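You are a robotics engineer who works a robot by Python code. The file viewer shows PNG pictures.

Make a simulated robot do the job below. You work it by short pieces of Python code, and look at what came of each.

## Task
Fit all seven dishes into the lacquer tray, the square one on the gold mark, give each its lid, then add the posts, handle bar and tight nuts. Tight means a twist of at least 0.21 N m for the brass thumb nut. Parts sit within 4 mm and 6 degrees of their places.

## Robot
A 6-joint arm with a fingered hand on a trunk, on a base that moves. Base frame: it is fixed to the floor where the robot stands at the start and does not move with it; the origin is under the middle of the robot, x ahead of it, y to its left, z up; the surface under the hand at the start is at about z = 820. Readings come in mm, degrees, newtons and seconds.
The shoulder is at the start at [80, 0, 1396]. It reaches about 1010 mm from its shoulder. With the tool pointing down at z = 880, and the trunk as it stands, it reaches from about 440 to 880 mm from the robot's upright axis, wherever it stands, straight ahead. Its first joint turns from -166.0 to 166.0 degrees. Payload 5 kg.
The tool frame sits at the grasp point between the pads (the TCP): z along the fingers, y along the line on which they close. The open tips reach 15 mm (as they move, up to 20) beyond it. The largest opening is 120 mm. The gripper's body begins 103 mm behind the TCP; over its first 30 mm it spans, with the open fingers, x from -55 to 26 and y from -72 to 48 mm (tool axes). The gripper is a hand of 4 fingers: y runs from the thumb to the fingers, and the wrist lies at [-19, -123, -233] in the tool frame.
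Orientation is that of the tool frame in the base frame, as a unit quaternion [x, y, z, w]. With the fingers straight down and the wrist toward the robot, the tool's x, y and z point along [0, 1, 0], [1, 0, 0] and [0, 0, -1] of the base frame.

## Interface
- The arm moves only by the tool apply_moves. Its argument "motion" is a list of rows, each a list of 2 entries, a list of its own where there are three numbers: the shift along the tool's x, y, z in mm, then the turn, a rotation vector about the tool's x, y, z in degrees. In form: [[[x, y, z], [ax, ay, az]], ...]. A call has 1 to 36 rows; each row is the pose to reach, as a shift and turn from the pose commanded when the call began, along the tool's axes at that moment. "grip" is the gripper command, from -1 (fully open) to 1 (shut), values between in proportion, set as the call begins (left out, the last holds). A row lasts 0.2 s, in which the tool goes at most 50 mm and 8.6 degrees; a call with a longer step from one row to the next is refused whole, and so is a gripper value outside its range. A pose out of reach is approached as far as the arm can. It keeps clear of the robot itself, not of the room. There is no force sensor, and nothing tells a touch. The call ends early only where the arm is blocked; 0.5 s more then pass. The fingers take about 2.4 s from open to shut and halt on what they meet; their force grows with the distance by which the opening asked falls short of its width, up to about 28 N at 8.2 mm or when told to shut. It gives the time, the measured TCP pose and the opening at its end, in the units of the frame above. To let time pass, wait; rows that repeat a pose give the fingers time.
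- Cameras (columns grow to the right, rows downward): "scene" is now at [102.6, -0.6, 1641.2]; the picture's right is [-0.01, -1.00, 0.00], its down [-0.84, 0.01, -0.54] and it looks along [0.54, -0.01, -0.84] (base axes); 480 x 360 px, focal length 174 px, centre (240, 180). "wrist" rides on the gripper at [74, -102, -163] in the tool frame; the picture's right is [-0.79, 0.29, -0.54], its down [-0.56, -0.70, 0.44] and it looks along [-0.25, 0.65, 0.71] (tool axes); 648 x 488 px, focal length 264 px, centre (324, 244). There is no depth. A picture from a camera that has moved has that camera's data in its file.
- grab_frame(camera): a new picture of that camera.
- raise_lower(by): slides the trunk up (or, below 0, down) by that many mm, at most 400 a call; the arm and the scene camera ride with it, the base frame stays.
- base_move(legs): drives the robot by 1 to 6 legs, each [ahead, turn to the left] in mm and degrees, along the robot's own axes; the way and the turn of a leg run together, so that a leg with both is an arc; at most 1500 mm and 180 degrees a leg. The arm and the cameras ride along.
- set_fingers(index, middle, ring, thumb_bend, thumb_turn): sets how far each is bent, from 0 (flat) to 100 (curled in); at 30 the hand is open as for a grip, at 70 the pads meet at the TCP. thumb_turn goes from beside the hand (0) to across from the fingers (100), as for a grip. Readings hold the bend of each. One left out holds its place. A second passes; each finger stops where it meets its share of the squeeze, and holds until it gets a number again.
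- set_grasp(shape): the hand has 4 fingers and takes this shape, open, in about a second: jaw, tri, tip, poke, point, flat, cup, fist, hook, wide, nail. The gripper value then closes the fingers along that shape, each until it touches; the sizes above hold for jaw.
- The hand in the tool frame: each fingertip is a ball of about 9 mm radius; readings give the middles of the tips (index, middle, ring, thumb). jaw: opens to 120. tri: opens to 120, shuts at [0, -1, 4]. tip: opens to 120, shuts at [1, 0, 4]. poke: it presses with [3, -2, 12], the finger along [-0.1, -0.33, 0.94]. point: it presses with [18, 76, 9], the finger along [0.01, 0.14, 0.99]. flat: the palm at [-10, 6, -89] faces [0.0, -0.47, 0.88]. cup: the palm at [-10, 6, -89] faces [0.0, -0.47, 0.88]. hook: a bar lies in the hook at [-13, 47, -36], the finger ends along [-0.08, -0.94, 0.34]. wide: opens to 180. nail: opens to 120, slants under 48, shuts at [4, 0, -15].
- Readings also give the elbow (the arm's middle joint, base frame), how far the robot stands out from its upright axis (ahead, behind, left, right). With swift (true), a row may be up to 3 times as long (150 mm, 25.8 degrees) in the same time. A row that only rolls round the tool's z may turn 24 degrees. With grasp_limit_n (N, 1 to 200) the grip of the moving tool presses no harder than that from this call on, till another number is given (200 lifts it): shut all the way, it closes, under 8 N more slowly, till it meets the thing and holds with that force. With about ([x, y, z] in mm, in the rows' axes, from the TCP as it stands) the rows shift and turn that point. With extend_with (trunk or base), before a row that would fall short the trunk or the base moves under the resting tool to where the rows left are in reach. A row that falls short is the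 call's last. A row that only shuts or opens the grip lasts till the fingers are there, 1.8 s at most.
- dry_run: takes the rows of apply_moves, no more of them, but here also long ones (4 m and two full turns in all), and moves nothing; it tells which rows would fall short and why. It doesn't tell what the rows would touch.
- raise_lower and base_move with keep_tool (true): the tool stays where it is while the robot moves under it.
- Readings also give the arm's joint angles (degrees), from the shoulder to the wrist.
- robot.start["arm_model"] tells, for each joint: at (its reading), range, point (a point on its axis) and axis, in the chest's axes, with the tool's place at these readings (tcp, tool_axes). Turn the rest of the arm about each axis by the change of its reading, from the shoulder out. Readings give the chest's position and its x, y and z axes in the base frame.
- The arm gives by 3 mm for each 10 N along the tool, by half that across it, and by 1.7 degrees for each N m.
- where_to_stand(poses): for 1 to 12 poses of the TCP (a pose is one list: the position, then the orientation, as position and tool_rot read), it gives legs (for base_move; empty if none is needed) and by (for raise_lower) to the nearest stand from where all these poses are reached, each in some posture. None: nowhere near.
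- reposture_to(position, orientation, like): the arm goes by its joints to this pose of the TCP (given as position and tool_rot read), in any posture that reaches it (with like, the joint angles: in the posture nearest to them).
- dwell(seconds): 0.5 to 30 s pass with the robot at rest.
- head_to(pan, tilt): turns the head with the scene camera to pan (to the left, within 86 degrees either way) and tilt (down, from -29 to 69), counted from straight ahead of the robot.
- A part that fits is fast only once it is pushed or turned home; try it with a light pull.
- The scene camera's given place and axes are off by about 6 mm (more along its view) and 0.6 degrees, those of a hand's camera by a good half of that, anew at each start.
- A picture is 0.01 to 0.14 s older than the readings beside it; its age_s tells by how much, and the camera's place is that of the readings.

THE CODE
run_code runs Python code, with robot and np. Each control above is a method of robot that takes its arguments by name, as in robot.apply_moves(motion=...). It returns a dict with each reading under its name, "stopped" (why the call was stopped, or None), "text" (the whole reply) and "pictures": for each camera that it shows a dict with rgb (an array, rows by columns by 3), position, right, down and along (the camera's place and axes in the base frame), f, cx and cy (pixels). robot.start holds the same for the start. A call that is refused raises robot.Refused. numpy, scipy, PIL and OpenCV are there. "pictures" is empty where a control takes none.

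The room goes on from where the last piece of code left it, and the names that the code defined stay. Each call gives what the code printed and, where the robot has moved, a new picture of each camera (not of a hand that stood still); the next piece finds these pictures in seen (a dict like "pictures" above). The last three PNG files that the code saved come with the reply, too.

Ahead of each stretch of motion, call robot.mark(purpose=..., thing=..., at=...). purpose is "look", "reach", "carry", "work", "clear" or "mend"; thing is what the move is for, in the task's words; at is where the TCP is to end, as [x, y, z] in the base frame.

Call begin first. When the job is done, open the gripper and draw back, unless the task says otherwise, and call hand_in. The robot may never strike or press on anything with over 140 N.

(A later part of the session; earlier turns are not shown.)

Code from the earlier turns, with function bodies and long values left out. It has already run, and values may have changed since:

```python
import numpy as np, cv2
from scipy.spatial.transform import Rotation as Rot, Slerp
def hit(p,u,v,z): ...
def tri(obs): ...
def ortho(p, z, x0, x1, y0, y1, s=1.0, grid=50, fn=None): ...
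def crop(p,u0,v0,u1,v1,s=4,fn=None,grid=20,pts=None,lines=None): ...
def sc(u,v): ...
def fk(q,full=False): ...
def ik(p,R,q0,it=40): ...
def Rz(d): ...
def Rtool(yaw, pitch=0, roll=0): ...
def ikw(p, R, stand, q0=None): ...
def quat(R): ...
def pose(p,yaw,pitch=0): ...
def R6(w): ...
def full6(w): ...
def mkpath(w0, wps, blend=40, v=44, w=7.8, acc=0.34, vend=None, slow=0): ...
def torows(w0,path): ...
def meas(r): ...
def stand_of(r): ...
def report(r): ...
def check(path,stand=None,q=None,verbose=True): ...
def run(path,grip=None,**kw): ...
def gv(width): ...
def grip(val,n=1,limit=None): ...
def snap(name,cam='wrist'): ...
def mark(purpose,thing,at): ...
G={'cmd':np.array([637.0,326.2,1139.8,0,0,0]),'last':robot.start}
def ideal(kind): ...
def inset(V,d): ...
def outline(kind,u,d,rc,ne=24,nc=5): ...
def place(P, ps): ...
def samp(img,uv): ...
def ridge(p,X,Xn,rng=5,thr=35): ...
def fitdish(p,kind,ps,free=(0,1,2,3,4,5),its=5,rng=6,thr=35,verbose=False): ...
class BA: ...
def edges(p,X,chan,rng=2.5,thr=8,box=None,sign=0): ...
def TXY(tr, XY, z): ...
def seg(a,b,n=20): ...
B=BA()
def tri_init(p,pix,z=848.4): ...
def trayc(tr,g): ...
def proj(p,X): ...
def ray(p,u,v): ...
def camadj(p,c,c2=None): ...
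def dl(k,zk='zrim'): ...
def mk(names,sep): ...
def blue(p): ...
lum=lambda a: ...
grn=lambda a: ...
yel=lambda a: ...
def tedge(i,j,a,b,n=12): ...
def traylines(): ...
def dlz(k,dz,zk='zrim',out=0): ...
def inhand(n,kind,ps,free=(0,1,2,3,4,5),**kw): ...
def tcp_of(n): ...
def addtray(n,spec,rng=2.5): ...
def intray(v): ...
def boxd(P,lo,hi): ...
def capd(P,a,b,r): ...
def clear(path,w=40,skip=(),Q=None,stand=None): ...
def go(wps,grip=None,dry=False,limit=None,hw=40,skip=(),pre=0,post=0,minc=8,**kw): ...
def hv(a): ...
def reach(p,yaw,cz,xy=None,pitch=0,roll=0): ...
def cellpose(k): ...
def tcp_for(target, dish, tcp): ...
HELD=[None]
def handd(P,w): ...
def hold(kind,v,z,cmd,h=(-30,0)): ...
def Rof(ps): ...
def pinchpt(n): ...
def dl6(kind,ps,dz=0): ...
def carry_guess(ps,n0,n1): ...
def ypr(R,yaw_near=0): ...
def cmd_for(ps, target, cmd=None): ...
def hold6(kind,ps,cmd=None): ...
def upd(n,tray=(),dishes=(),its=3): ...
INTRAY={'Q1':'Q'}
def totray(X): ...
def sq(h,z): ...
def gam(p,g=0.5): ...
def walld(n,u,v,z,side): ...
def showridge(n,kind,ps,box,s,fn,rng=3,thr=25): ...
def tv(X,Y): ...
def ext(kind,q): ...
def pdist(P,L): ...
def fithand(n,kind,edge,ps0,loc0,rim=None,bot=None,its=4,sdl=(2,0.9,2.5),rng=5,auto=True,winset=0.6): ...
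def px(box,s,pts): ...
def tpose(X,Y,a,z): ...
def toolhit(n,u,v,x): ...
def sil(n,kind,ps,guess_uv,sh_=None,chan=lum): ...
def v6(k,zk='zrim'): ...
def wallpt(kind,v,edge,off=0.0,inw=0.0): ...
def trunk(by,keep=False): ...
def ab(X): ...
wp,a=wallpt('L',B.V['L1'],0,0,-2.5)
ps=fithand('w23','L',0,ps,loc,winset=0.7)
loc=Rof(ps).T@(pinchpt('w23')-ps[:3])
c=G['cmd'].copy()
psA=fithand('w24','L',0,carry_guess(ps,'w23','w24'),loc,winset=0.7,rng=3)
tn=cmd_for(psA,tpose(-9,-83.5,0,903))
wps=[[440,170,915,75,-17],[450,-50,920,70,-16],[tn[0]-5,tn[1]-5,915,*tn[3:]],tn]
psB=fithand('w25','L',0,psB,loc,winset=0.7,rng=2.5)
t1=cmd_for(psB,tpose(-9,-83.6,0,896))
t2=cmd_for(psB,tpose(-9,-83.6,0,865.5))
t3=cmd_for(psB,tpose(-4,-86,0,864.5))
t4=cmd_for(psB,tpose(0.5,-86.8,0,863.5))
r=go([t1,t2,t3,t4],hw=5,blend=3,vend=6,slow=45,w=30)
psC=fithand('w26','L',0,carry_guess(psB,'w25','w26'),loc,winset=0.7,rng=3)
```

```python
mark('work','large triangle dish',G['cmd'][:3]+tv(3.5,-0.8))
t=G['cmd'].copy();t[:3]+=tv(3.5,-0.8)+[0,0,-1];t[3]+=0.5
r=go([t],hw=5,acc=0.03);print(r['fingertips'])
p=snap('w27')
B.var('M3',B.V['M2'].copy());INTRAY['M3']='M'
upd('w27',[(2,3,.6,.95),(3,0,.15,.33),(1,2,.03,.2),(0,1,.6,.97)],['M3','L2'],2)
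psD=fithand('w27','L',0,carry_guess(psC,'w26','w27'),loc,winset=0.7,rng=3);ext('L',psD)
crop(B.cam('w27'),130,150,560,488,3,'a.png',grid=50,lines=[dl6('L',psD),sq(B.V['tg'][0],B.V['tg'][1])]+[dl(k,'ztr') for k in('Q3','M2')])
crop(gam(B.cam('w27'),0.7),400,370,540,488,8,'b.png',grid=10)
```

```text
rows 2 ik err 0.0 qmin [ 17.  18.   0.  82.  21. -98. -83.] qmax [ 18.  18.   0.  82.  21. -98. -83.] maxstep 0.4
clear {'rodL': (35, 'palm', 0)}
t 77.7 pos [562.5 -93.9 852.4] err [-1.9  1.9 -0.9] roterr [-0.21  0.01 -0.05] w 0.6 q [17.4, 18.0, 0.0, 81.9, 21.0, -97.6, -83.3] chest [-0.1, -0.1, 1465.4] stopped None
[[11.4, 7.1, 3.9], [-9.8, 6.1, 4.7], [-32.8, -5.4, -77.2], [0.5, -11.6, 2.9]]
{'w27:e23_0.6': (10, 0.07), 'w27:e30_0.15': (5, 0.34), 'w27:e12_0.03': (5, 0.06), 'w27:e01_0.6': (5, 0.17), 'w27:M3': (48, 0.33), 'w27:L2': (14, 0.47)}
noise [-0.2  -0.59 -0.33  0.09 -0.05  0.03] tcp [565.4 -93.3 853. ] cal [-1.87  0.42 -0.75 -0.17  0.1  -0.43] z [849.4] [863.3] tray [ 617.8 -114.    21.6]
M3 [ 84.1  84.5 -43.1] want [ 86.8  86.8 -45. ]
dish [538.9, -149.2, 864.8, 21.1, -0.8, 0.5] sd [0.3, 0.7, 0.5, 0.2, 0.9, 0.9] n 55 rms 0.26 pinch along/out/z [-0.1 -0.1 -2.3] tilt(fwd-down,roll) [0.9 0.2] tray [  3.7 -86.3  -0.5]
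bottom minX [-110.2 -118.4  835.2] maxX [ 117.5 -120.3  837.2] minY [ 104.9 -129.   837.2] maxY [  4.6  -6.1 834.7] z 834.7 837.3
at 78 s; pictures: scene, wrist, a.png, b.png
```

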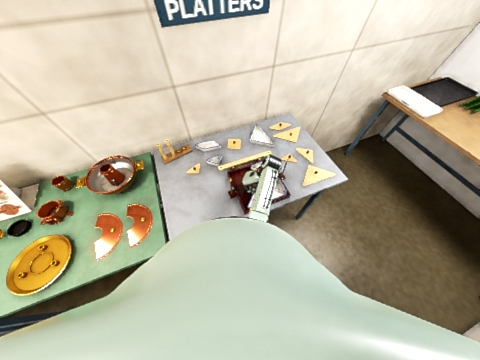

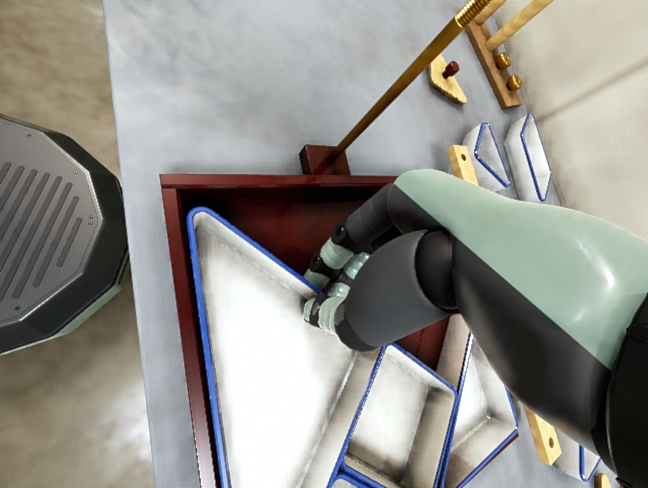

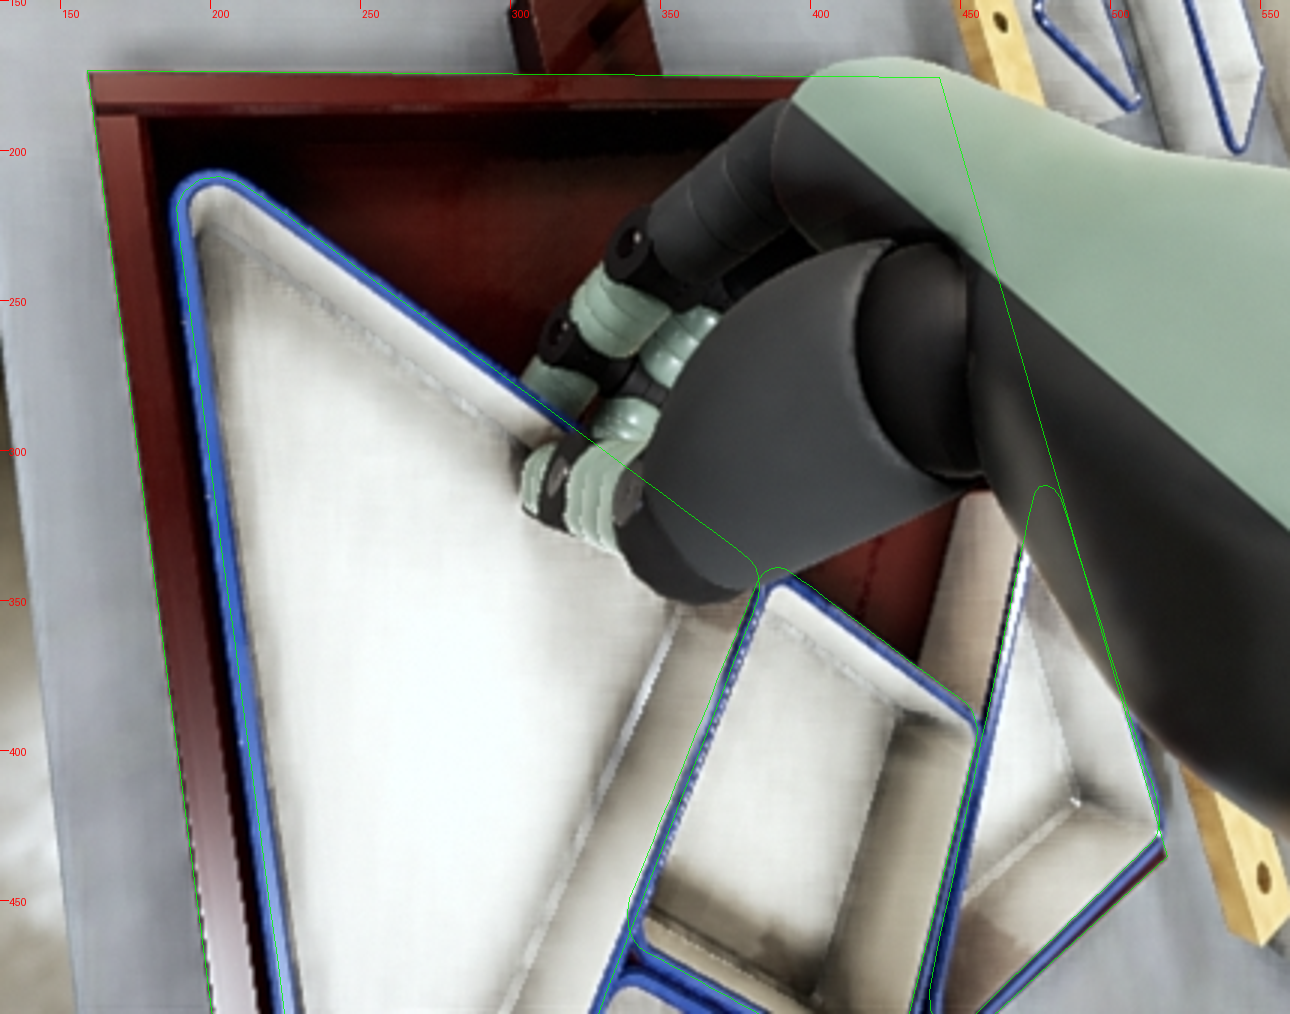

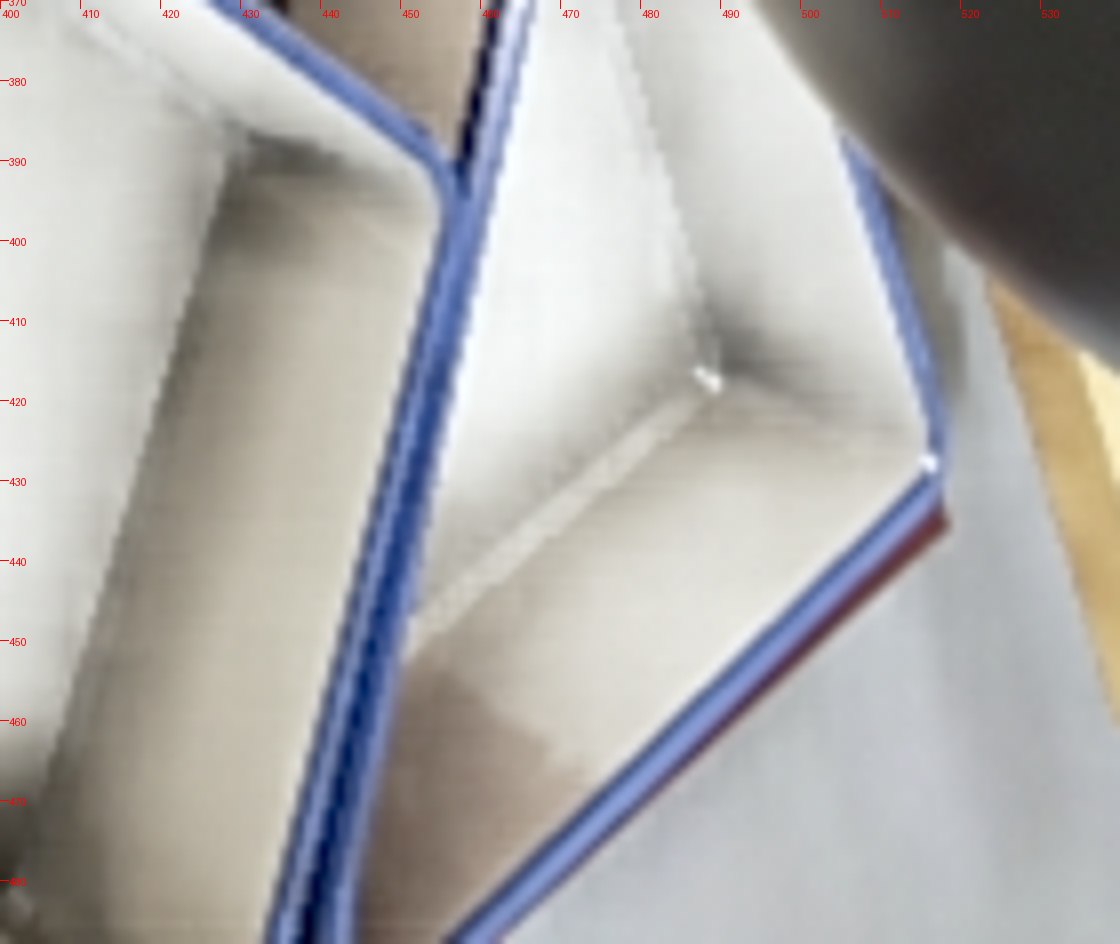

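```python
c=G['cmd'].copy()
t1=c.copy();t1[:3]+=tv(1.2,2.0)
t2=c.copy();t2[:3]+=tv(-3.6,-0.3)+[0,0,-1.0];t2[3]+=0.3
r=run(np.array([0.5*(c+t1),t1,t1,t1,0.5*(t1+t2),t2]))
HELD[0]=None
c=G['cmd'].copy();mark('clear','large triangle dish',[c[0],c[1],935])
r=go([[c[0]+1,c[1]+2,900,*c[3:]],[c[0]+45,c[1]-10,950,c[3]+5,-12,0]],grip=gv(20),pre=4,hw=20,blend=20)
p=snap('w28')
B.var('M4',B.V['M3']+np.r_[tv(1,1)[:2],0]);INTRAY['M4']='M';B.V['Q4']=cellpose('Q');B.var('LA',cellpose('Ln'));INTRAY['LA']='Ln';B.var('sB',cellpose('s1'));INTRAY['sB']='s1'
crop(B.cam('w28'),100,150,560,488,3,'a.png',grid=50,lines=[sq(B.V['tg'][0],B.V['tg'][1])]+[dl(k,'ztr') for k in('Q4','M4','LA','sB')])
```

```text
t 79.6 pos [562.3 -91.3 850.8] err [-0.5  1.3 -1.5] roterr [ 0.13 -0.02 -0.13] w 0.7 q [17.3, 17.7, 0.0, 82.0, 21.3, -97.6, -83.6] chest [0.4, -0.3, 1465.4] stopped None
rows 10 ik err 0.0 qmin [  17.   18.    0.   82.   21. -109.  -84.] qmax [ 19.  28.   0.  88.  27. -98. -81.] maxstep 3.8
clear {'rodL': (32, 'palm', 4)}
t 83.0 pos [ 606.8 -100.9  949.5] err [-1.   1.7 -0.5] roterr [-0.04  0.11  0.13] w 19.9 q [18.5, 27.5, 0.0, 82.4, 26.6, -109.4, -83.9] chest [-0.1, -0.1, 1465.4] stopped None
at 83 s; pictures: scene, wrist, a.png
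```

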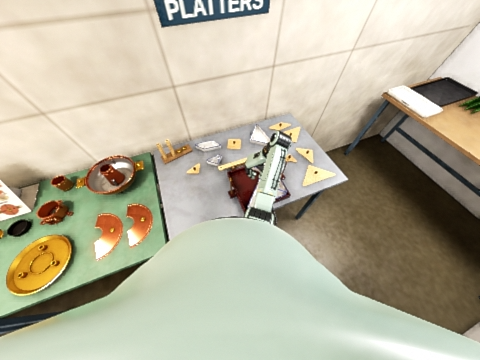

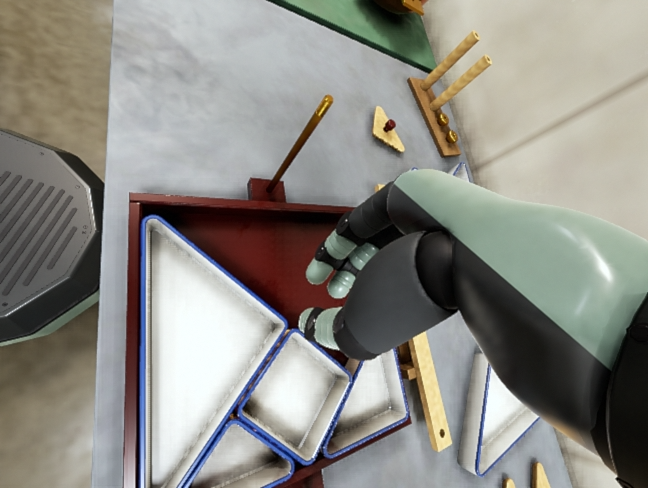

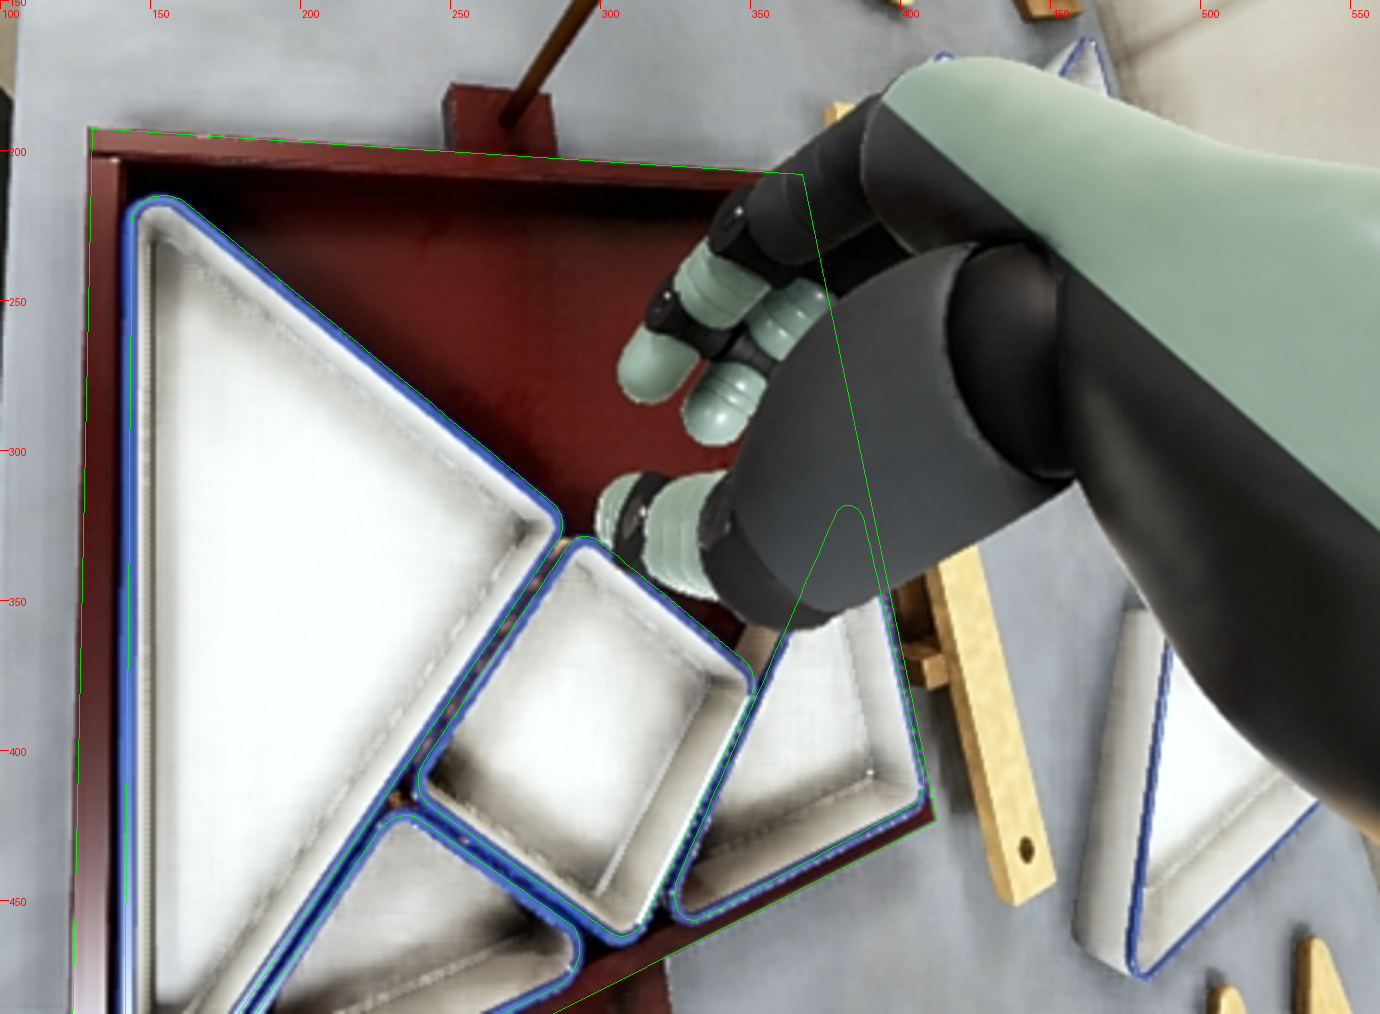

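```python
upd('w28',[(2,3,.2,.95),(3,0,.03,.35),(1,2,.03,.35)],['Q4','M4','LA','sB','L2'],3)
print(G['last']['stands out'])
ST=(271,-109,-43.7)
wp,a=wallpt('L',B.V['L2'],0,0,-2.5);print(wp,a)
for cz in(1380,1420,1465): print(cz,[reach([*wp,z],a,cz,ST,-16) for z in(840,885,920)])
w2,a2=wallpt('L',cellpose('Ll'),0,0,-2.5);print(w2,a2,[reach([*w2,z],a2,1420,ST,-16) for z in(853,920)])
mid=[765,-130,908,74,-12,0]
for f in(0,.33,.66,1):
    th=np.radians(43.7*f);R_=299/np.radians(43.7);print(reach(mid[:3],mid[3],1465,(R_*np.sin(th),-R_*(1-np.cos(th)),-43.7*f),-12))
```

```text
{'w28:e23_0.2': (22, 0.26), 'w28:e30_0.03': (9, 0.45), 'w28:e12_0.03': (9, 0.06), 'w28:Q4': (91, 0.51), 'w28:M4': (66, 0.11), 'w28:LA': (77, 0.52), 'w28:sB': (26, 0.44), 'w28:L2': (46, 0.13)}
noise [0.48 0.35 0.36 0.02 0.07 0.07] tcp [ 607.1 -100.5  948.5] cal [-1.78  0.47 -0.78 -0.18  0.11 -0.41] z [849.5] [863.4] tray [ 617.7 -114.    21.6]
Q4 [ 67.3   1.2 -45.8] want [ 65.1   0.  -45. ]
M4 [ 86.2  86.4 -44.4] want [ 86.8  86.8 -45. ]
LA [  1.3 -86.3   0.2] want [  0.  -86.8   0. ]
sB [107.7 -65.6  89.5] want [108.5 -65.1  90. ]
[676.0, 296.0, 338.0, 338.0]
[ 950.55151089 -139.15936414] 161.44135852836501
1380 [(0.0, [-46.0, 52.0, 0.0, 35.0, 8.0, -106.0, -158.0]), (0.0, [-46.0, 50.0, 0.0, 45.0, 8.0, -115.0, -157.0]), (32.3, [-46.0, 51.0, 0.0, 51.0, 8.0, -115.0, -156.0])]
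1420 [(0.8, [-46.0, 59.0, 0.0, 13.0, 7.0, -91.0, -160.0]), (0.0, [-46.0, 51.0, 0.0, 36.0, 8.0, -107.0, -158.0]), (0.0, [-46.0, 50.0, 0.0, 44.0, 8.0, -114.0, -157.0])]
1465 [(25.2, [-46.0, 50.0, 0.0, 25.0, 7.0, -95.0, -160.0]), (0.8, [-46.0, 59.0, 0.0, 13.0, 7.0, -91.0, -160.0]), (0.0, [-46.0, 52.0, 0.0, 33.0, 8.0, -105.0, -159.0])]
[641.92587309 -57.59356178] -23.429796513675342 [(0.0, [-67.0, -12.0, 0.0, 125.0, -15.0, -98.0, 43.0]), (0.0, [-67.0, -8.0, 0.0, 134.0, -16.0, -110.0, 39.0])]
(28.5, [17.0, 56.0, 0.0, 25.0, 24.0, -81.0, -94.0])
(0.0, [2.0, 36.0, 0.0, 61.0, 25.0, -96.0, -87.0])
(0.0, [-16.0, 21.0, 0.0, 86.0, 26.0, -104.0, -80.0])
(0.0, [-38.0, 10.0, 0.0, 102.0, 26.0, -105.0, -71.0])
at 83 s; pictures: none, as the robot has not moved
```

```python
mark('reach','large triangle dish',[950.6,-139.2,840])
mid=[765,-128,903,76,-13,0]
for f in(0,.33,.66,1):
    th=np.radians(43.7*f);R_=299/np.radians(43.7);print(reach(mid[:3],mid[3],1415,(R_*np.sin(th),-R_*(1-np.cos(th)),-43.7*f),-13))
r=trunk(-50)
r=go([mid],hw=20)
r=robot.base_move(legs=[[299,-43.7]],keep_tool=True);G['last']=r;report(r);print(r['text'])
```

```text
(11.6, [16.0, 60.0, 0.0, 22.0, 24.0, -83.0, -95.0])
(0.0, [1.0, 37.0, 0.0, 67.0, 25.0, -103.0, -86.0])
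(0.0, [-17.0, 23.0, 0.0, 91.0, 26.0, -111.0, -78.0])
(0.0, [-39.0, 12.0, 0.0, 107.0, 26.0, -113.0, -69.0])
t 84.2 pos [ 606.2 -100.8  899.1] err [-1.6  1.8 -0.5] roterr [-0.05 -0.    0.14] w 19.9 q [18.5, 27.6, 0.0, 82.6, 26.6, -109.6, -83.8] chest [-0.5, 0.5, 1415.0] stopped None
rows 7 ik err 11.2 qmin [  16.   29.    0.   15.   23. -109.  -97.] qmax [ 18.  63.   0.  80.  26. -80. -84.] maxstep 20.1
clear {'rodL': (78, 'palm', 0)}
Traceback (most recent call last):
  File "code58", line 7, in <module>
    r=go([mid],hw=20)
RuntimeError: out of reach by my model
at 84 s; pictures: scene, wrist
```

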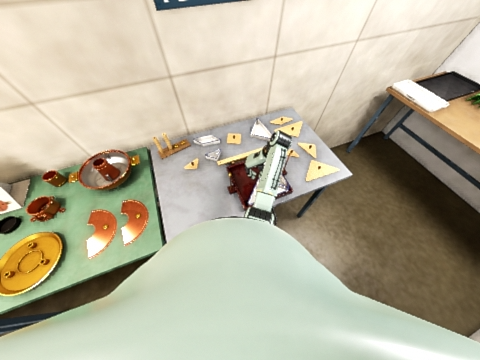

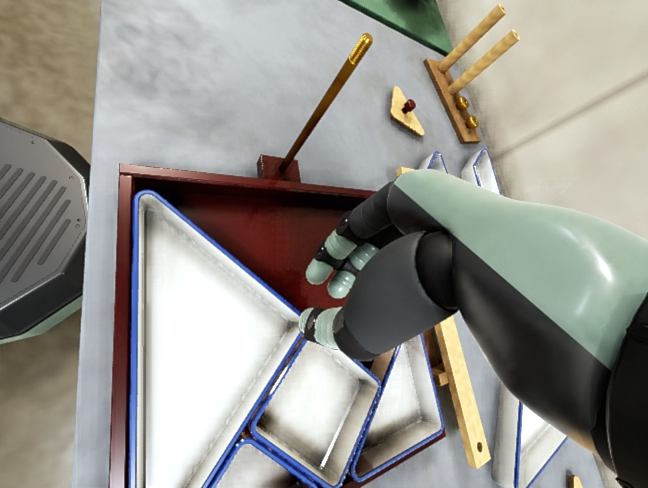

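```python
mid=[742,-125,900,72,-15,0]
for f in(0,.5,1):
    th=np.radians(43.7*f);R_=299/np.radians(43.7);q=reach(mid[:3],mid[3],1415,(R_*np.sin(th),-R_*(1-np.cos(th)),-43.7*f),-15);print(q);assert q[0]<1
r=go([mid],hw=20)
r=robot.base_move(legs=[[299,-43.7]],keep_tool=True);G['last']=r;report(r);print(r['text'])
```

```text
(0.0, [16.0, 53.0, 0.0, 36.0, 22.0, -88.0, -88.0])
(0.0, [-8.0, 25.0, 0.0, 87.0, 23.0, -109.0, -77.0])
(0.0, [-41.0, 9.0, 0.0, 111.0, 23.0, -113.0, -65.0])
rows 6 ik err 0.0 qmin [  16.   29.    0.   35.   22. -108.  -88.] qmax [ 18.  53.   0.  80.  26. -88. -84.] maxstep 12.6
clear {'rodL': (79, 'palm', 0)}
t 85.8 pos [ 739.  -121.4  899. ] err [-3.   3.6 -1. ] roterr [0.13 0.08 0.24] w 19.9 q [15.6, 52.4, 0.0, 37.3, 22.0, -88.9, -87.9] chest [-0.6, 0.6, 1415.1] stopped None
t 92.8 pos [ 740.5 -125.1  899.6] err [-1.5 -0.1 -0.4] roterr [-0.23  0.1   0.  ] w 19.9 q [-41.1, 8.6, 0.0, 111.7, 22.7, -112.5, -64.6] chest [270.1, -109.2, 1414.4] stopped None
time_s: 92.8
position: [740.5, -125.1, 899.6]
tool_rot: [0.155, 0.979, -0.131, -0.021]
width: 19.9
shape: tri
bend: [63.0, 63.0, 95.0, 63.0, 100.0]
fingertips: [[10.8, 19.0, 5.0], [-12.0, 18.5, 4.9], [-33.3, -9.7, -65.9], [-0.4, -20.9, 3.0]]
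joint angles: [-41.1, 8.6, 0.0, 111.7, 22.7, -112.5, -64.6]
elbow: [427.4, -168.6, 1015.6]
trunk travel left (down, up): [-694.0, 146.0]
robot x, y, heading: [273.3, -105.3, -43.9]
stands out: [451.0, 296.0, 399.0, 338.0]
chest position: [270.1, -109.2, 1414.4]
chest axes: [[0.72, -0.694, -0.0001], [0.694, 0.72, -0.0002], [0.0002, 0.0001, 1.0]]
head pan, tilt: [-0.6, 57.6]
at 93 s; pictures: scene, wrist
```

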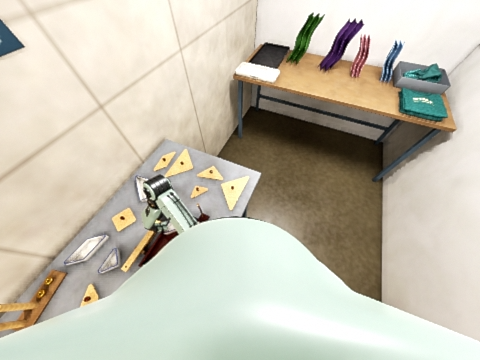

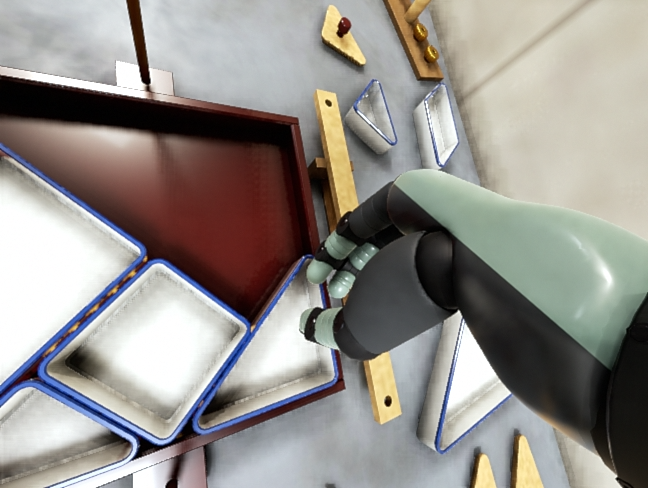

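```python
p=snap('w29');snap('s29','scene')
B.var('n_w29',np.zeros(6),[4,4,4,.5,.5,.5])
upd('w29',[(3,0,.6,.97),(1,2,.03,.3)],['Q4','M4','LA','sB','L2','s2','P0'],3)
crop(B.cam('w29'),0,50,560,488,2.5,'a.png',grid=50,lines=[sq(B.V['tg'][0],B.V['tg'][1])]+[dl(k,'ztr') for k in('Q4','M4','LA','sB')])
wp,a=wallpt('L',B.V['L2'],0,0,-2.5)
path=go([[860,-135,900,115,-16],[*wp,890,a,-16],[*wp,875,a,-16]],dry=True,hw=18,blend=[60,15])
```

```text
{'w29:e30_0.6': (11, 0.3), 'w29:e12_0.03': (8, 0.11), 'w29:Q4': (105, 0.6), 'w29:M4': (69, 0.47), 'w29:LA': (34, 0.27), 'w29:sB': (21, 1.12), 'w29:L2': (35, 0.13), 'w29:s2': (62, 0.16), 'w29:P0': (36, 0.1)}
noise [-0.42 -1.74  0.59 -0.08  0.11 -0.13] tcp [ 741.  -123.6  898.8] cal [-1.78  0.5  -0.76 -0.17  0.11 -0.42] z [849.6] [863.5] tray [ 617.7 -114.1   21.6]
Q4 [ 67.3   1.1 -46.1] want [ 65.1   0.  -45. ]
M4 [ 86.3  86.7 -44.9] want [ 86.8  86.8 -45. ]
LA [  1.  -86.5   0.2] want [  0.  -86.8   0. ]
sB [107.  -64.4  91.3] want [108.5 -65.1  90. ]
rows 15 ik err 12.8 qmin [ -46.   10.    0.   34.    8. -115. -158.] qmax [ -41.   52.    0.  110.   24. -106.  -66.] maxstep 8.1
clear {'rodR': (78, 'arm', 4)}
would fall short: row 4, 5, 6, 7, 8, 9, 10, 11, 12 (row 4: joint 5 at its end (1 is at the shoulder); short by 6.0 mm and 2.0 degrees; another posture of the arm reaches the last pose; with extend_with the robot looks for a place from which the rows are in reach)
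fingertips at the last pose, as now bent (base frame): [[929.0, -145.0, 864.0], [937.0, -123.0, 864.0], [950.0, -105.0, 940.0], [968.0, -146.0, 877.0]]
at 93 s; pictures: scene, wrist, a.png
```

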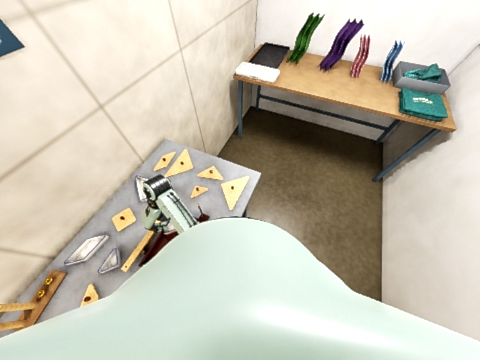

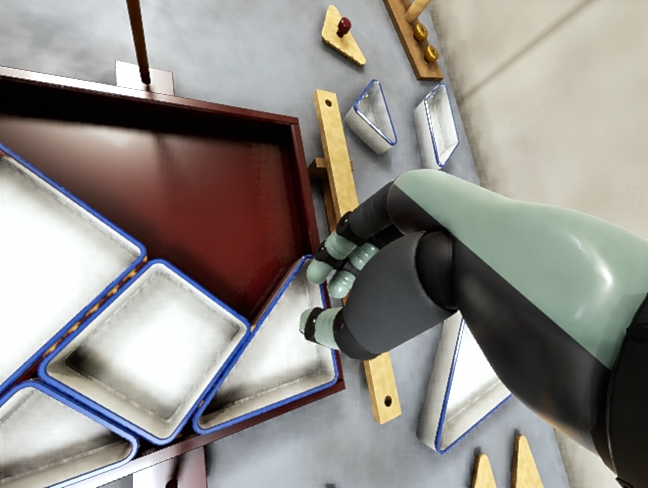

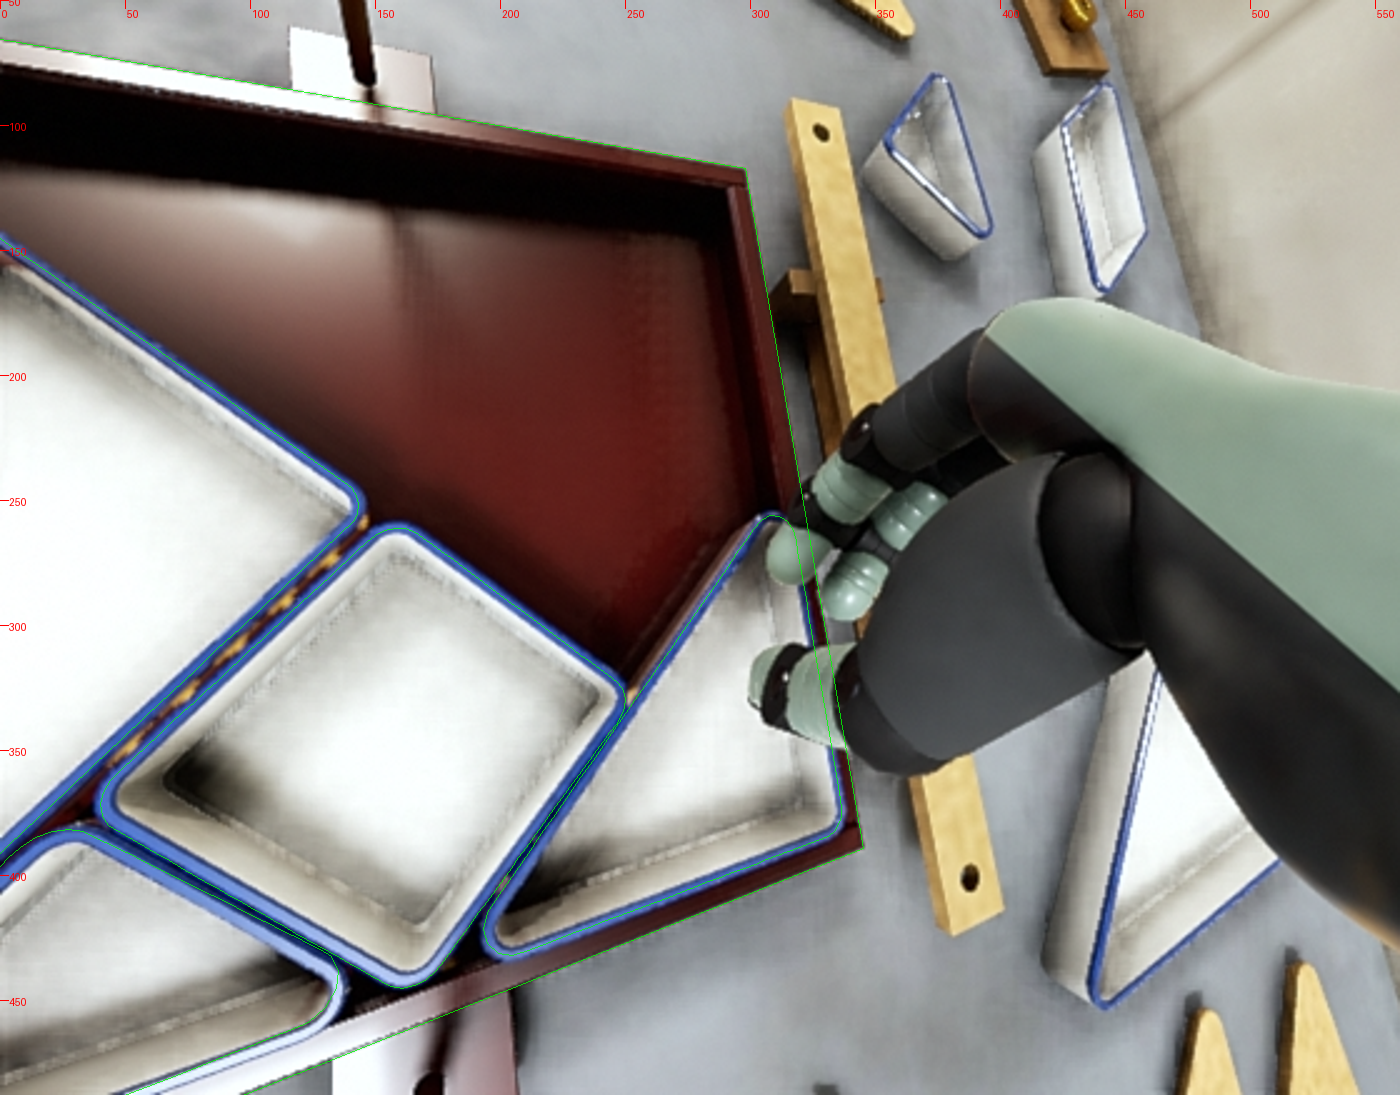

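```python
_ridge=ridge
def ridge(p,X,Xn,rng=5,thr=35):
    o=_ridge(p,X,Xn,rng,thr)
    if o is None: return None
    a=X[o[0]]-p['position'];dep=a@p['along'];uv=proj(p,X[o[0]])
    n3=(np.c_[o[2],np.zeros(len(a))]@np.array([p['right'],p['down'],p['along']]));d=a/np.linalg.norm(a,axis=1)[:,None]
    e=n3-d*(n3*d).sum(1)[:,None];e/=np.linalg.norm(e,axis=1)[:,None];ppm=np.abs(((proj(p,X[o[0]]+e)-uv)*o[2]).sum(1))
    k=o[3]<3.3*ppm*1.2+1.0
    return tuple(z[k] for z in o) if k.sum()>0 else None
upd('w29',[],['Q4','M4','LA','sB'],2);upd('w28',[],['Q4','M4','LA','sB'],2)
wp,a=wallpt('L',B.V['L2'],0,0,-2.5)
wps=[[900,-135,895,88,-16],[*wp,886,135,-16],[*wp,876,a,-16]]
path=go(wps,dry=True,hw=18,blend=[80,40])
r=go(wps,hw=18,blend=[80,40]);print(r['fingertips'])
p=snap('w30');upd('w30',[],['L2','s2','P0'],2)
crop(B.cam('w30'),0,0,648,488,2,'a.png',grid=50,lines=[dl('L2')]);print(wallpt('L',B.V['L2'],0,0,-2.5))
```

```text
{'w29:e30_0.6': (11, 0.28), 'w29:e12_0.03': (8, 0.08), 'w29:Q4': (88, 0.62), 'w29:M4': (60, 0.41), 'w29:LA': (34, 0.26), 'w29:sB': (20, 1.16), 'w29:L2': (35, 0.14), 'w29:s2': (62, 0.16), 'w29:P0': (36, 0.11)}
noise [-0.23 -1.86  0.56 -0.1   0.08 -0.14] tcp [ 741.  -123.5  898.9] cal [-1.8   0.51 -0.74 -0.17  0.11 -0.42] z [849.6] [863.4] tray [ 617.8 -114.1   21.6]
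Q4 [ 67.3   1.  -46.1] want [ 65.1   0.  -45. ]
M4 [ 86.4  86.9 -44.8] want [ 86.8  86.8 -45. ]
LA [  1.  -86.5   0.2] want [  0.  -86.8   0. ]
sB [107.  -64.5  91.4] want [108.5 -65.1  90. ]
{'w28:e23_0.2': (22, 0.28), 'w28:e30_0.03': (9, 0.46), 'w28:e12_0.03': (9, 0.08), 'w28:Q4': (90, 0.53), 'w28:M4': (66, 0.22), 'w28:LA': (75, 0.51), 'w28:sB': (22, 0.88), 'w28:L2': (46, 0.13)}
noise [0.41 0.35 0.26 0.03 0.07 0.04] tcp [ 607.  -100.5  948.5] cal [-1.8   0.5  -0.73 -0.17  0.12 -0.42] z [849.6] [863.4] tray [ 617.7 -114.    21.6]
Q4 [ 67.3   1.  -46.1] want [ 65.1   0.  -45. ]
M4 [ 86.4  86.9 -44.8] want [ 86.8  86.8 -45. ]
LA [  1.  -86.6   0.2] want [  0.  -86.8   0. ]
sB [107.1 -64.3  91. ] want [108.5 -65.1  90. ]
rows 16 ik err 0.0 qmin [ -46.   11.    0.   35.    8. -112. -158.] qmax [ -41.   52.    0.  109.   23. -106.  -66.] maxstep 11.0
clear {'rodR': (75, 'arm', 3)}
every row is in reach
fingertips at the last pose, as now bent (base frame): [[929.0, -145.0, 865.0], [937.0, -123.0, 865.0], [950.0, -105.0, 941.0], [968.0, -146.0, 878.0]]
rows 16 ik err 0.0 qmin [ -46.   11.    0.   35.    8. -112. -158.] qmax [ -41.   52.    0.  109.   23. -106.  -66.] maxstep 11.0
clear {'rodR': (75, 'arm', 3)}
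t 96.2 pos [ 947.5 -139.4  875.3] err [-3.  -0.4 -0.7] roterr [-0.4   0.16 -0.1 ] w 19.9 q [-46.3, 51.0, 0.0, 35.9, 7.4, -106.8, -158.0] chest [270.2, -109.1, 1414.4] stopped None
[[10.8, 19.0, 5.0], [-12.0, 18.5, 4.9], [-33.3, -9.7, -65.9], [-0.4, -20.9, 3.0]]
{'w30:L2': (54, 0.22)}
noise [ 0.42 -0.47 -0.36  0.04  0.07 -0.  ] tcp [ 947.8 -139.2  875. ] cal [-1.82  0.44 -0.76 -0.17  0.13 -0.42] z [849.4] [863.4] tray [ 617.8 -114.1   21.6]
(array([ 951.07204109, -139.2452976 ]), np.float64(161.4776846280932))
at 96 s; pictures: scene, wrist, a.png
```

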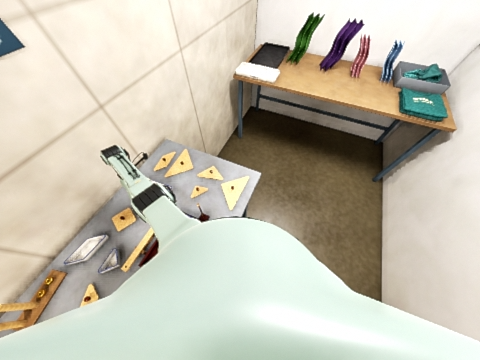

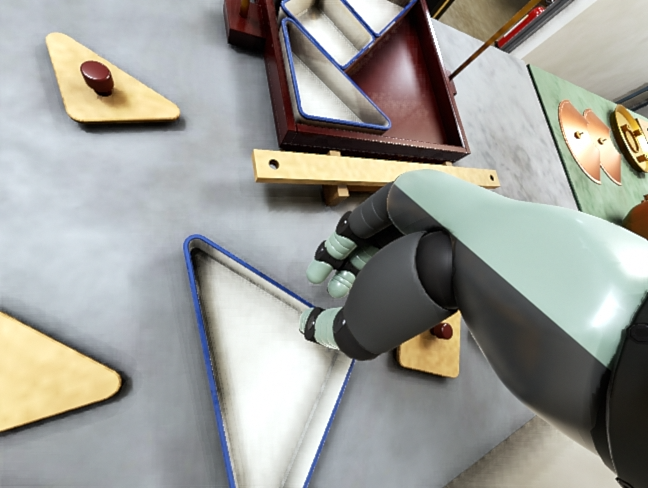

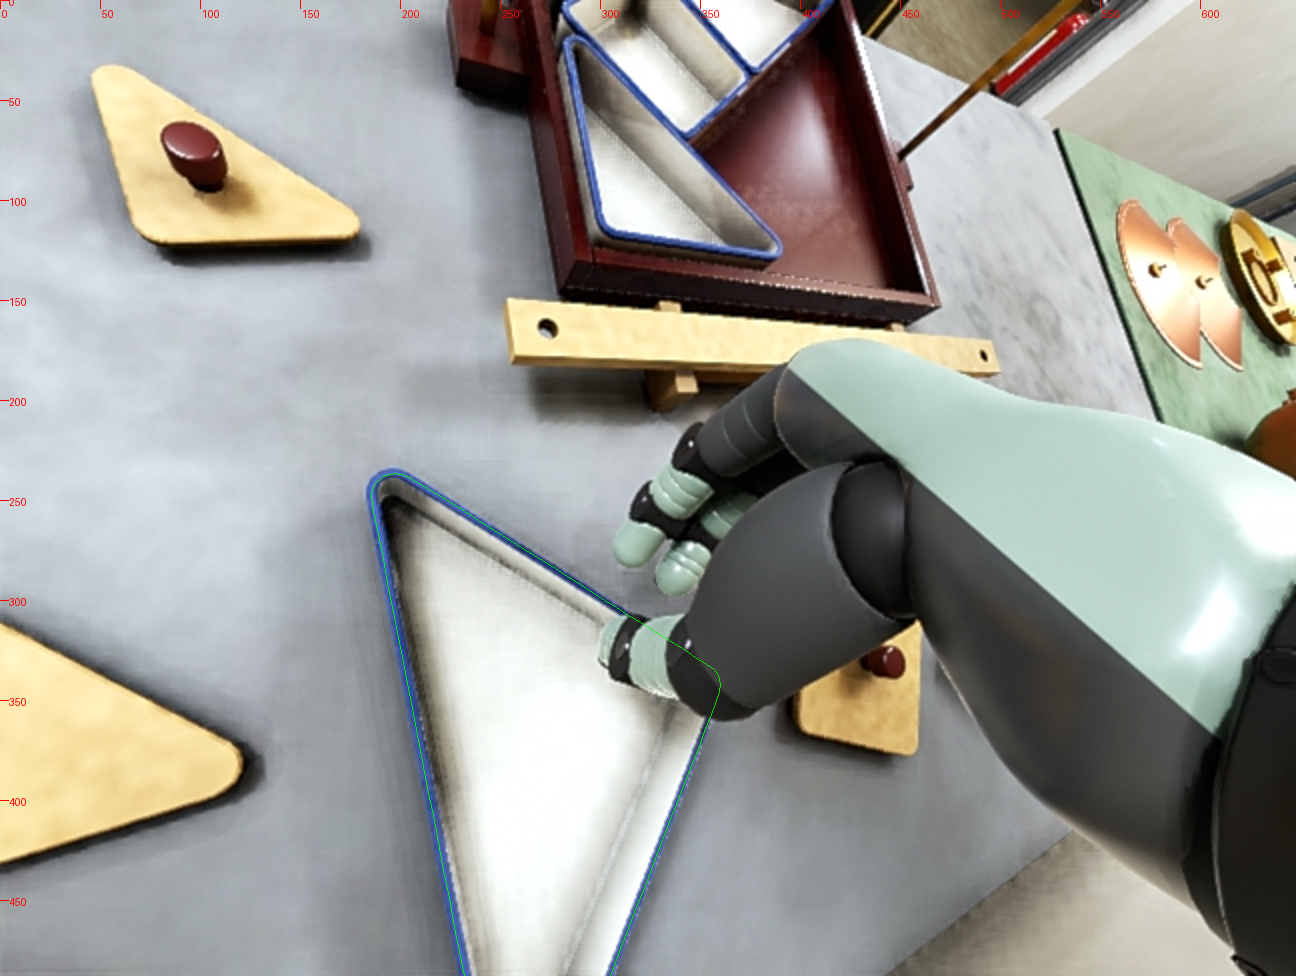

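```python
wp,a=wallpt('L',B.V['L2'],0,0,-2.5)
r=go([[wp[0]+2.3,wp[1],841,a,-16]],vend=12,slow=20,hw=20)
r=grip(1,n=2);print(r['fingertips'])
p=snap('w31');B.cam('w31')
ps=v6('L2');loc=Rof(ps).T@(pinchpt('w31')-ps[:3]);print(loc)
ps=fithand('w31','L',0,ps,loc,winset=0.7);loc=Rof(ps).T@(pinchpt('w31')-ps[:3])
hold6('L',ps)
tn=cmd_for(ps,tpose(-83,6,-90,903));print(tn)
c=G['cmd'].copy()
wps=[[c[0],c[1],895,c[3],-16.5],[900,-110,905,80,-16.5],[800,-70,912,0,-16.5],[tn[0]+25,tn[1]-5,912,*tn[3:]],tn]
path=go(wps,dry=True,blend=[25,100,80,15],hw=5,v=36,w=7)
```

```text
rows 4 ik err 1.6 qmin [ -46.   53.    0.   15.    7. -104. -160.] qmax [ -46.   58.    0.   32.    8.  -93. -159.] maxstep 7.9
clear {}
t 97.6 pos [ 951.9 -139.8  841.8] err [-1.5 -0.6  0.8] roterr [-0.31  0.07 -0.26] w 19.9 q [-46.2, 60.6, 0.0, 10.1, 7.1, -90.6, -160.0] chest [271.0, -109.5, 1413.2] stopped None
t 99.3 pos [ 950.9 -139.9  840.2] err [-2.5 -0.7 -0.8] roterr [-0.42  0.41 -0.29] w 0.0 q [-46.2, 60.5, 0.0, 10.2, 7.2, -90.9, -160.1] chest [271.4, -109.5, 1413.2] stopped None
[[12.1, 6.9, 4.0], [-10.5, 7.3, 4.1], [-32.9, -8.0, -72.8], [-0.1, -11.3, 3.0]]
[ 38.56183302  41.40411392 -11.47541955]
dish [1011.0, -157.9, 850.0, 118.8, -1.0, 0.2] sd [0.7, 0.4, 0.8, 0.2, 1.2, 0.8] n 53 rms 0.41 pinch along/out/z [ 1.2 -0.3 -0.5] tilt(fwd-down,roll) [0.1 1. ] tray [185.3 349.5  97.2]
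[647.70147763 -60.57799864 894.16829846 334.00621995 -15.8636444
  -1.0615518 ]
rows 74 ik err 1243.4 qmin [ -99.  -30.    0.    2.  -22. -115. -172.] qmax [ -19.  124.    0.  142.  164.  -40. -106.] maxstep 140.6
clear {'rodL': (2, 'held', 67), 'rodR': (44, 'held', 29)}
would fall short: row 19, 20, 21, 22, 23, 24, 25, 26, 27, 28, 29, 30, 31, 32, 33, 34 (row 19: joint 5 at its end (1 is at the shoulder); short by 5.0 mm and 11.0 degrees; another posture of the arm reaches the last pose; with extend_with the robot looks for a place from which the rows are in reach)
fingertips at the last pose, as now bent (base frame): [[656.0, -52.0, 887.0], [646.0, -73.0, 887.0], [643.0, -94.0, 965.0], [636.0, -56.0, 893.0]]
at 99 s; pictures: scene, wrist
```

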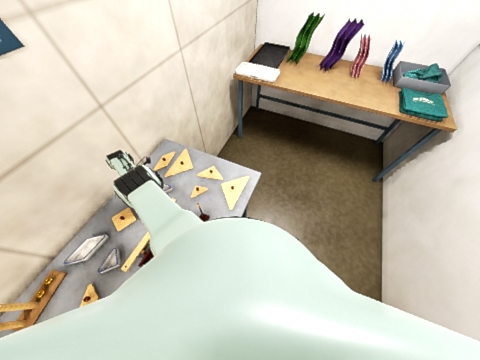

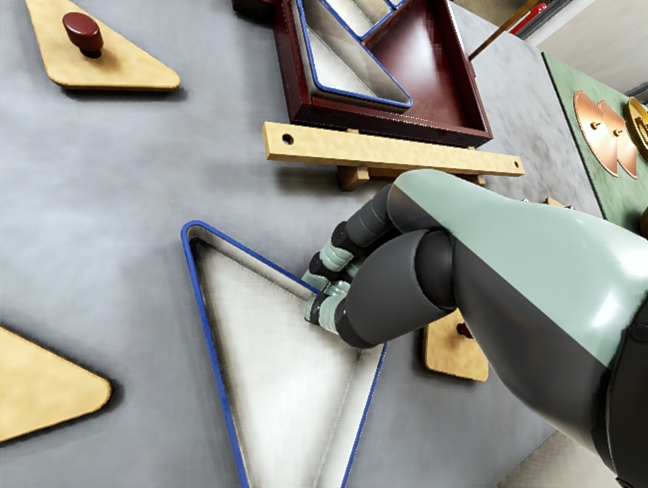

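```python
tn=cmd_for(ps,tpose(-83.3,7,-90,903));tn[3]-=360;print(tn)
mark('carry','large triangle dish',[tn[0]-5,tn[1],853])
wps=[[c[0],c[1],895,c[3],-16.5],[900,-110,905,80,-16.5],[790,-75,912,-5,-16.5],[tn[0]+25,tn[1]-8,912,*tn[3:]],tn]
path=go(wps,dry=True,blend=[25,100,60,15],hw=5,v=36,w=7)
X=np.concatenate([HELD[0]@R6(q).T+q[:3] for q in path]);print('max a',(X@Rz(21.6))[:,0].max())
print([round((HELD[0]@R6(q).T+q[:3])[:,2].min()) for q in path])
```

```text
[648.52106489 -59.93125547 894.16829846 -25.99378005 -15.8636444
  -1.0615518 ]
rows 32 ik err 1243.3 qmin [ -62.  -30.    0.    2.  -16. -115. -172.] qmax [ -19.  124.    0.  141.  164.  -40. -161.] maxstep 137.6
clear {'rodL': (35, 'held', 31), 'rodR': (57, 'held', 21)}
would fall short: row 29 (row 29: joint 5 at its end (1 is at the shoulder); short by 27.0 mm and 258.0 degrees; another posture of the arm reaches the last pose; with extend_with the robot looks for a place from which the rows are in reach)
fingertips at the last pose, as now bent (base frame): [[656.0, -52.0, 887.0], [647.0, -73.0, 887.0], [644.0, -94.0, 965.0], [637.0, -55.0, 893.0]]
max a 998.5456897689448
[828, 848, 873, 874, 875, 876, 877, 878, 878, 879, 880, 881, 882, 883, 883, 884, 884, 885, 886, 886, 887, 887, 888, 888, 889, 890, 890, 890, 891, 887, 877, 873]
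at 99 s; pictures: scene, wrist
```

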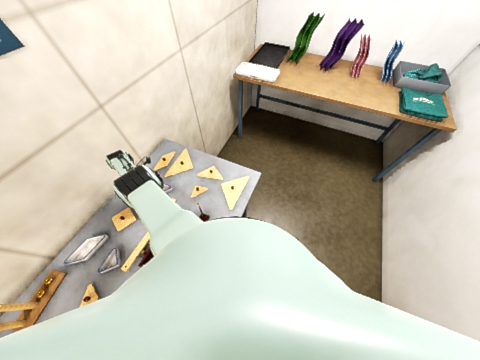

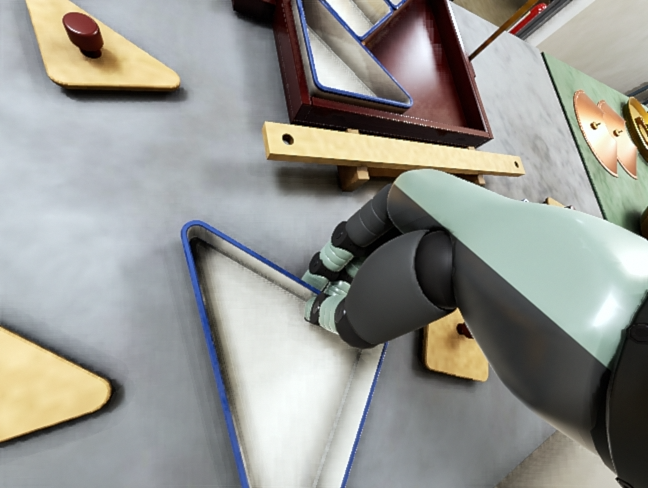

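```python
def torows(w0,path):
    R0=R6(w0);p0=np.array(w0[:3]);out=[];prev=np.zeros(3)
    for q in path:
        v=Rot.from_matrix(R0.T@R6(q)).as_rotvec(degrees=True);n=np.linalg.norm(v)
        if n>1e-6:
            v=min([v,v-360*v/n],key=lambda z:np.linalg.norm(z-prev))
        prev=v;out.append([[float(x) for x in np.round(R0.T@(q[:3]-p0),3)],[float(x) for x in np.round(v,3)]])
    return out
def check(path,stand=None,q=None,verbose=True):
    r=G['last'];st=stand or stand_of(r);q=np.array(r['joint angles'] if q is None else q,float);Q=[];E=[]
    for w in path:
        q[3]=max(q[3],25)
        q,e=ikw(w[:3],R6(w),st,q);Q.append(q.copy());E.append(e)
    Q=np.array(Q)
    if verbose: print('rows',len(path),'ik err',np.round(max(E),1),'qmin',Q.min(0).round(0),'qmax',Q.max(0).round(0),'maxstep',np.abs(np.diff(Q,axis=0)).max().round(1) if len(Q)>1 else 0)
    return max(E),Q
print(c,G['cmd'])
path=go(wps,dry=True,blend=[25,100,60,15],hw=5,v=36,w=7)
print(path[:6].round(1),check(path)[1][:8].round(0))
```

```text
[ 953.37204109 -139.2452976   841.          161.47768463  -16.
    0.        ] [ 953.37204109 -139.2452976   841.          161.47768463  -16.
    0.        ]
rows 32 ik err 0.0 qmin [ -68.   -8.    0.   23.  -17. -111. -159.] qmax [-44.  55.   0. 130.  21. -98.  42.] maxstep 9.8
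clear {'rodL': (35, 'held', 31), 'rodR': (57, 'held', 21)}
every row is in reach
fingertips at the last pose, as now bent (base frame): [[656.0, -52.0, 887.0], [647.0, -73.0, 887.0], [644.0, -94.0, 965.0], [637.0, -55.0, 893.0]]
rows 32 ik err 0.0 qmin [ -68.   -8.    0.   23.  -17. -111. -159.] qmax [-44.  55.   0. 130.  21. -98.  42.] maxstep 9.8
[[ 953.4 -139.2  849.8  161.5  -16.1    0. ]
 [ 953.4 -139.2  870.5  161.5  -16.3    0. ]
 [ 950.8 -137.9  895.2  157.6  -16.5    0. ]
 [ 946.3 -135.4  896.3  150.7  -16.5    0. ]
 [ 941.8 -132.9  897.2  143.8  -16.5    0. ]
 [ 937.3 -130.4  898.   136.9  -16.5    0. ]] [[ -46.   55.    0.   23.    7.  -98. -159.]
 [ -46.   52.    0.   33.    7. -105. -158.]
 [ -46.   50.    0.   42.    9. -110. -154.]
 [ -46.   49.    0.   45.   11. -111. -146.]
 [ -45.   47.    0.   48.   13. -111. -139.]
 [ -45.   45.    0.   51.   15. -111. -132.]
 [ -45.   44.    0.   54.   17. -111. -125.]
 [ -45.   42.    0.   58.   18. -110. -118.]]
at 99 s; pictures: scene, wrist
```

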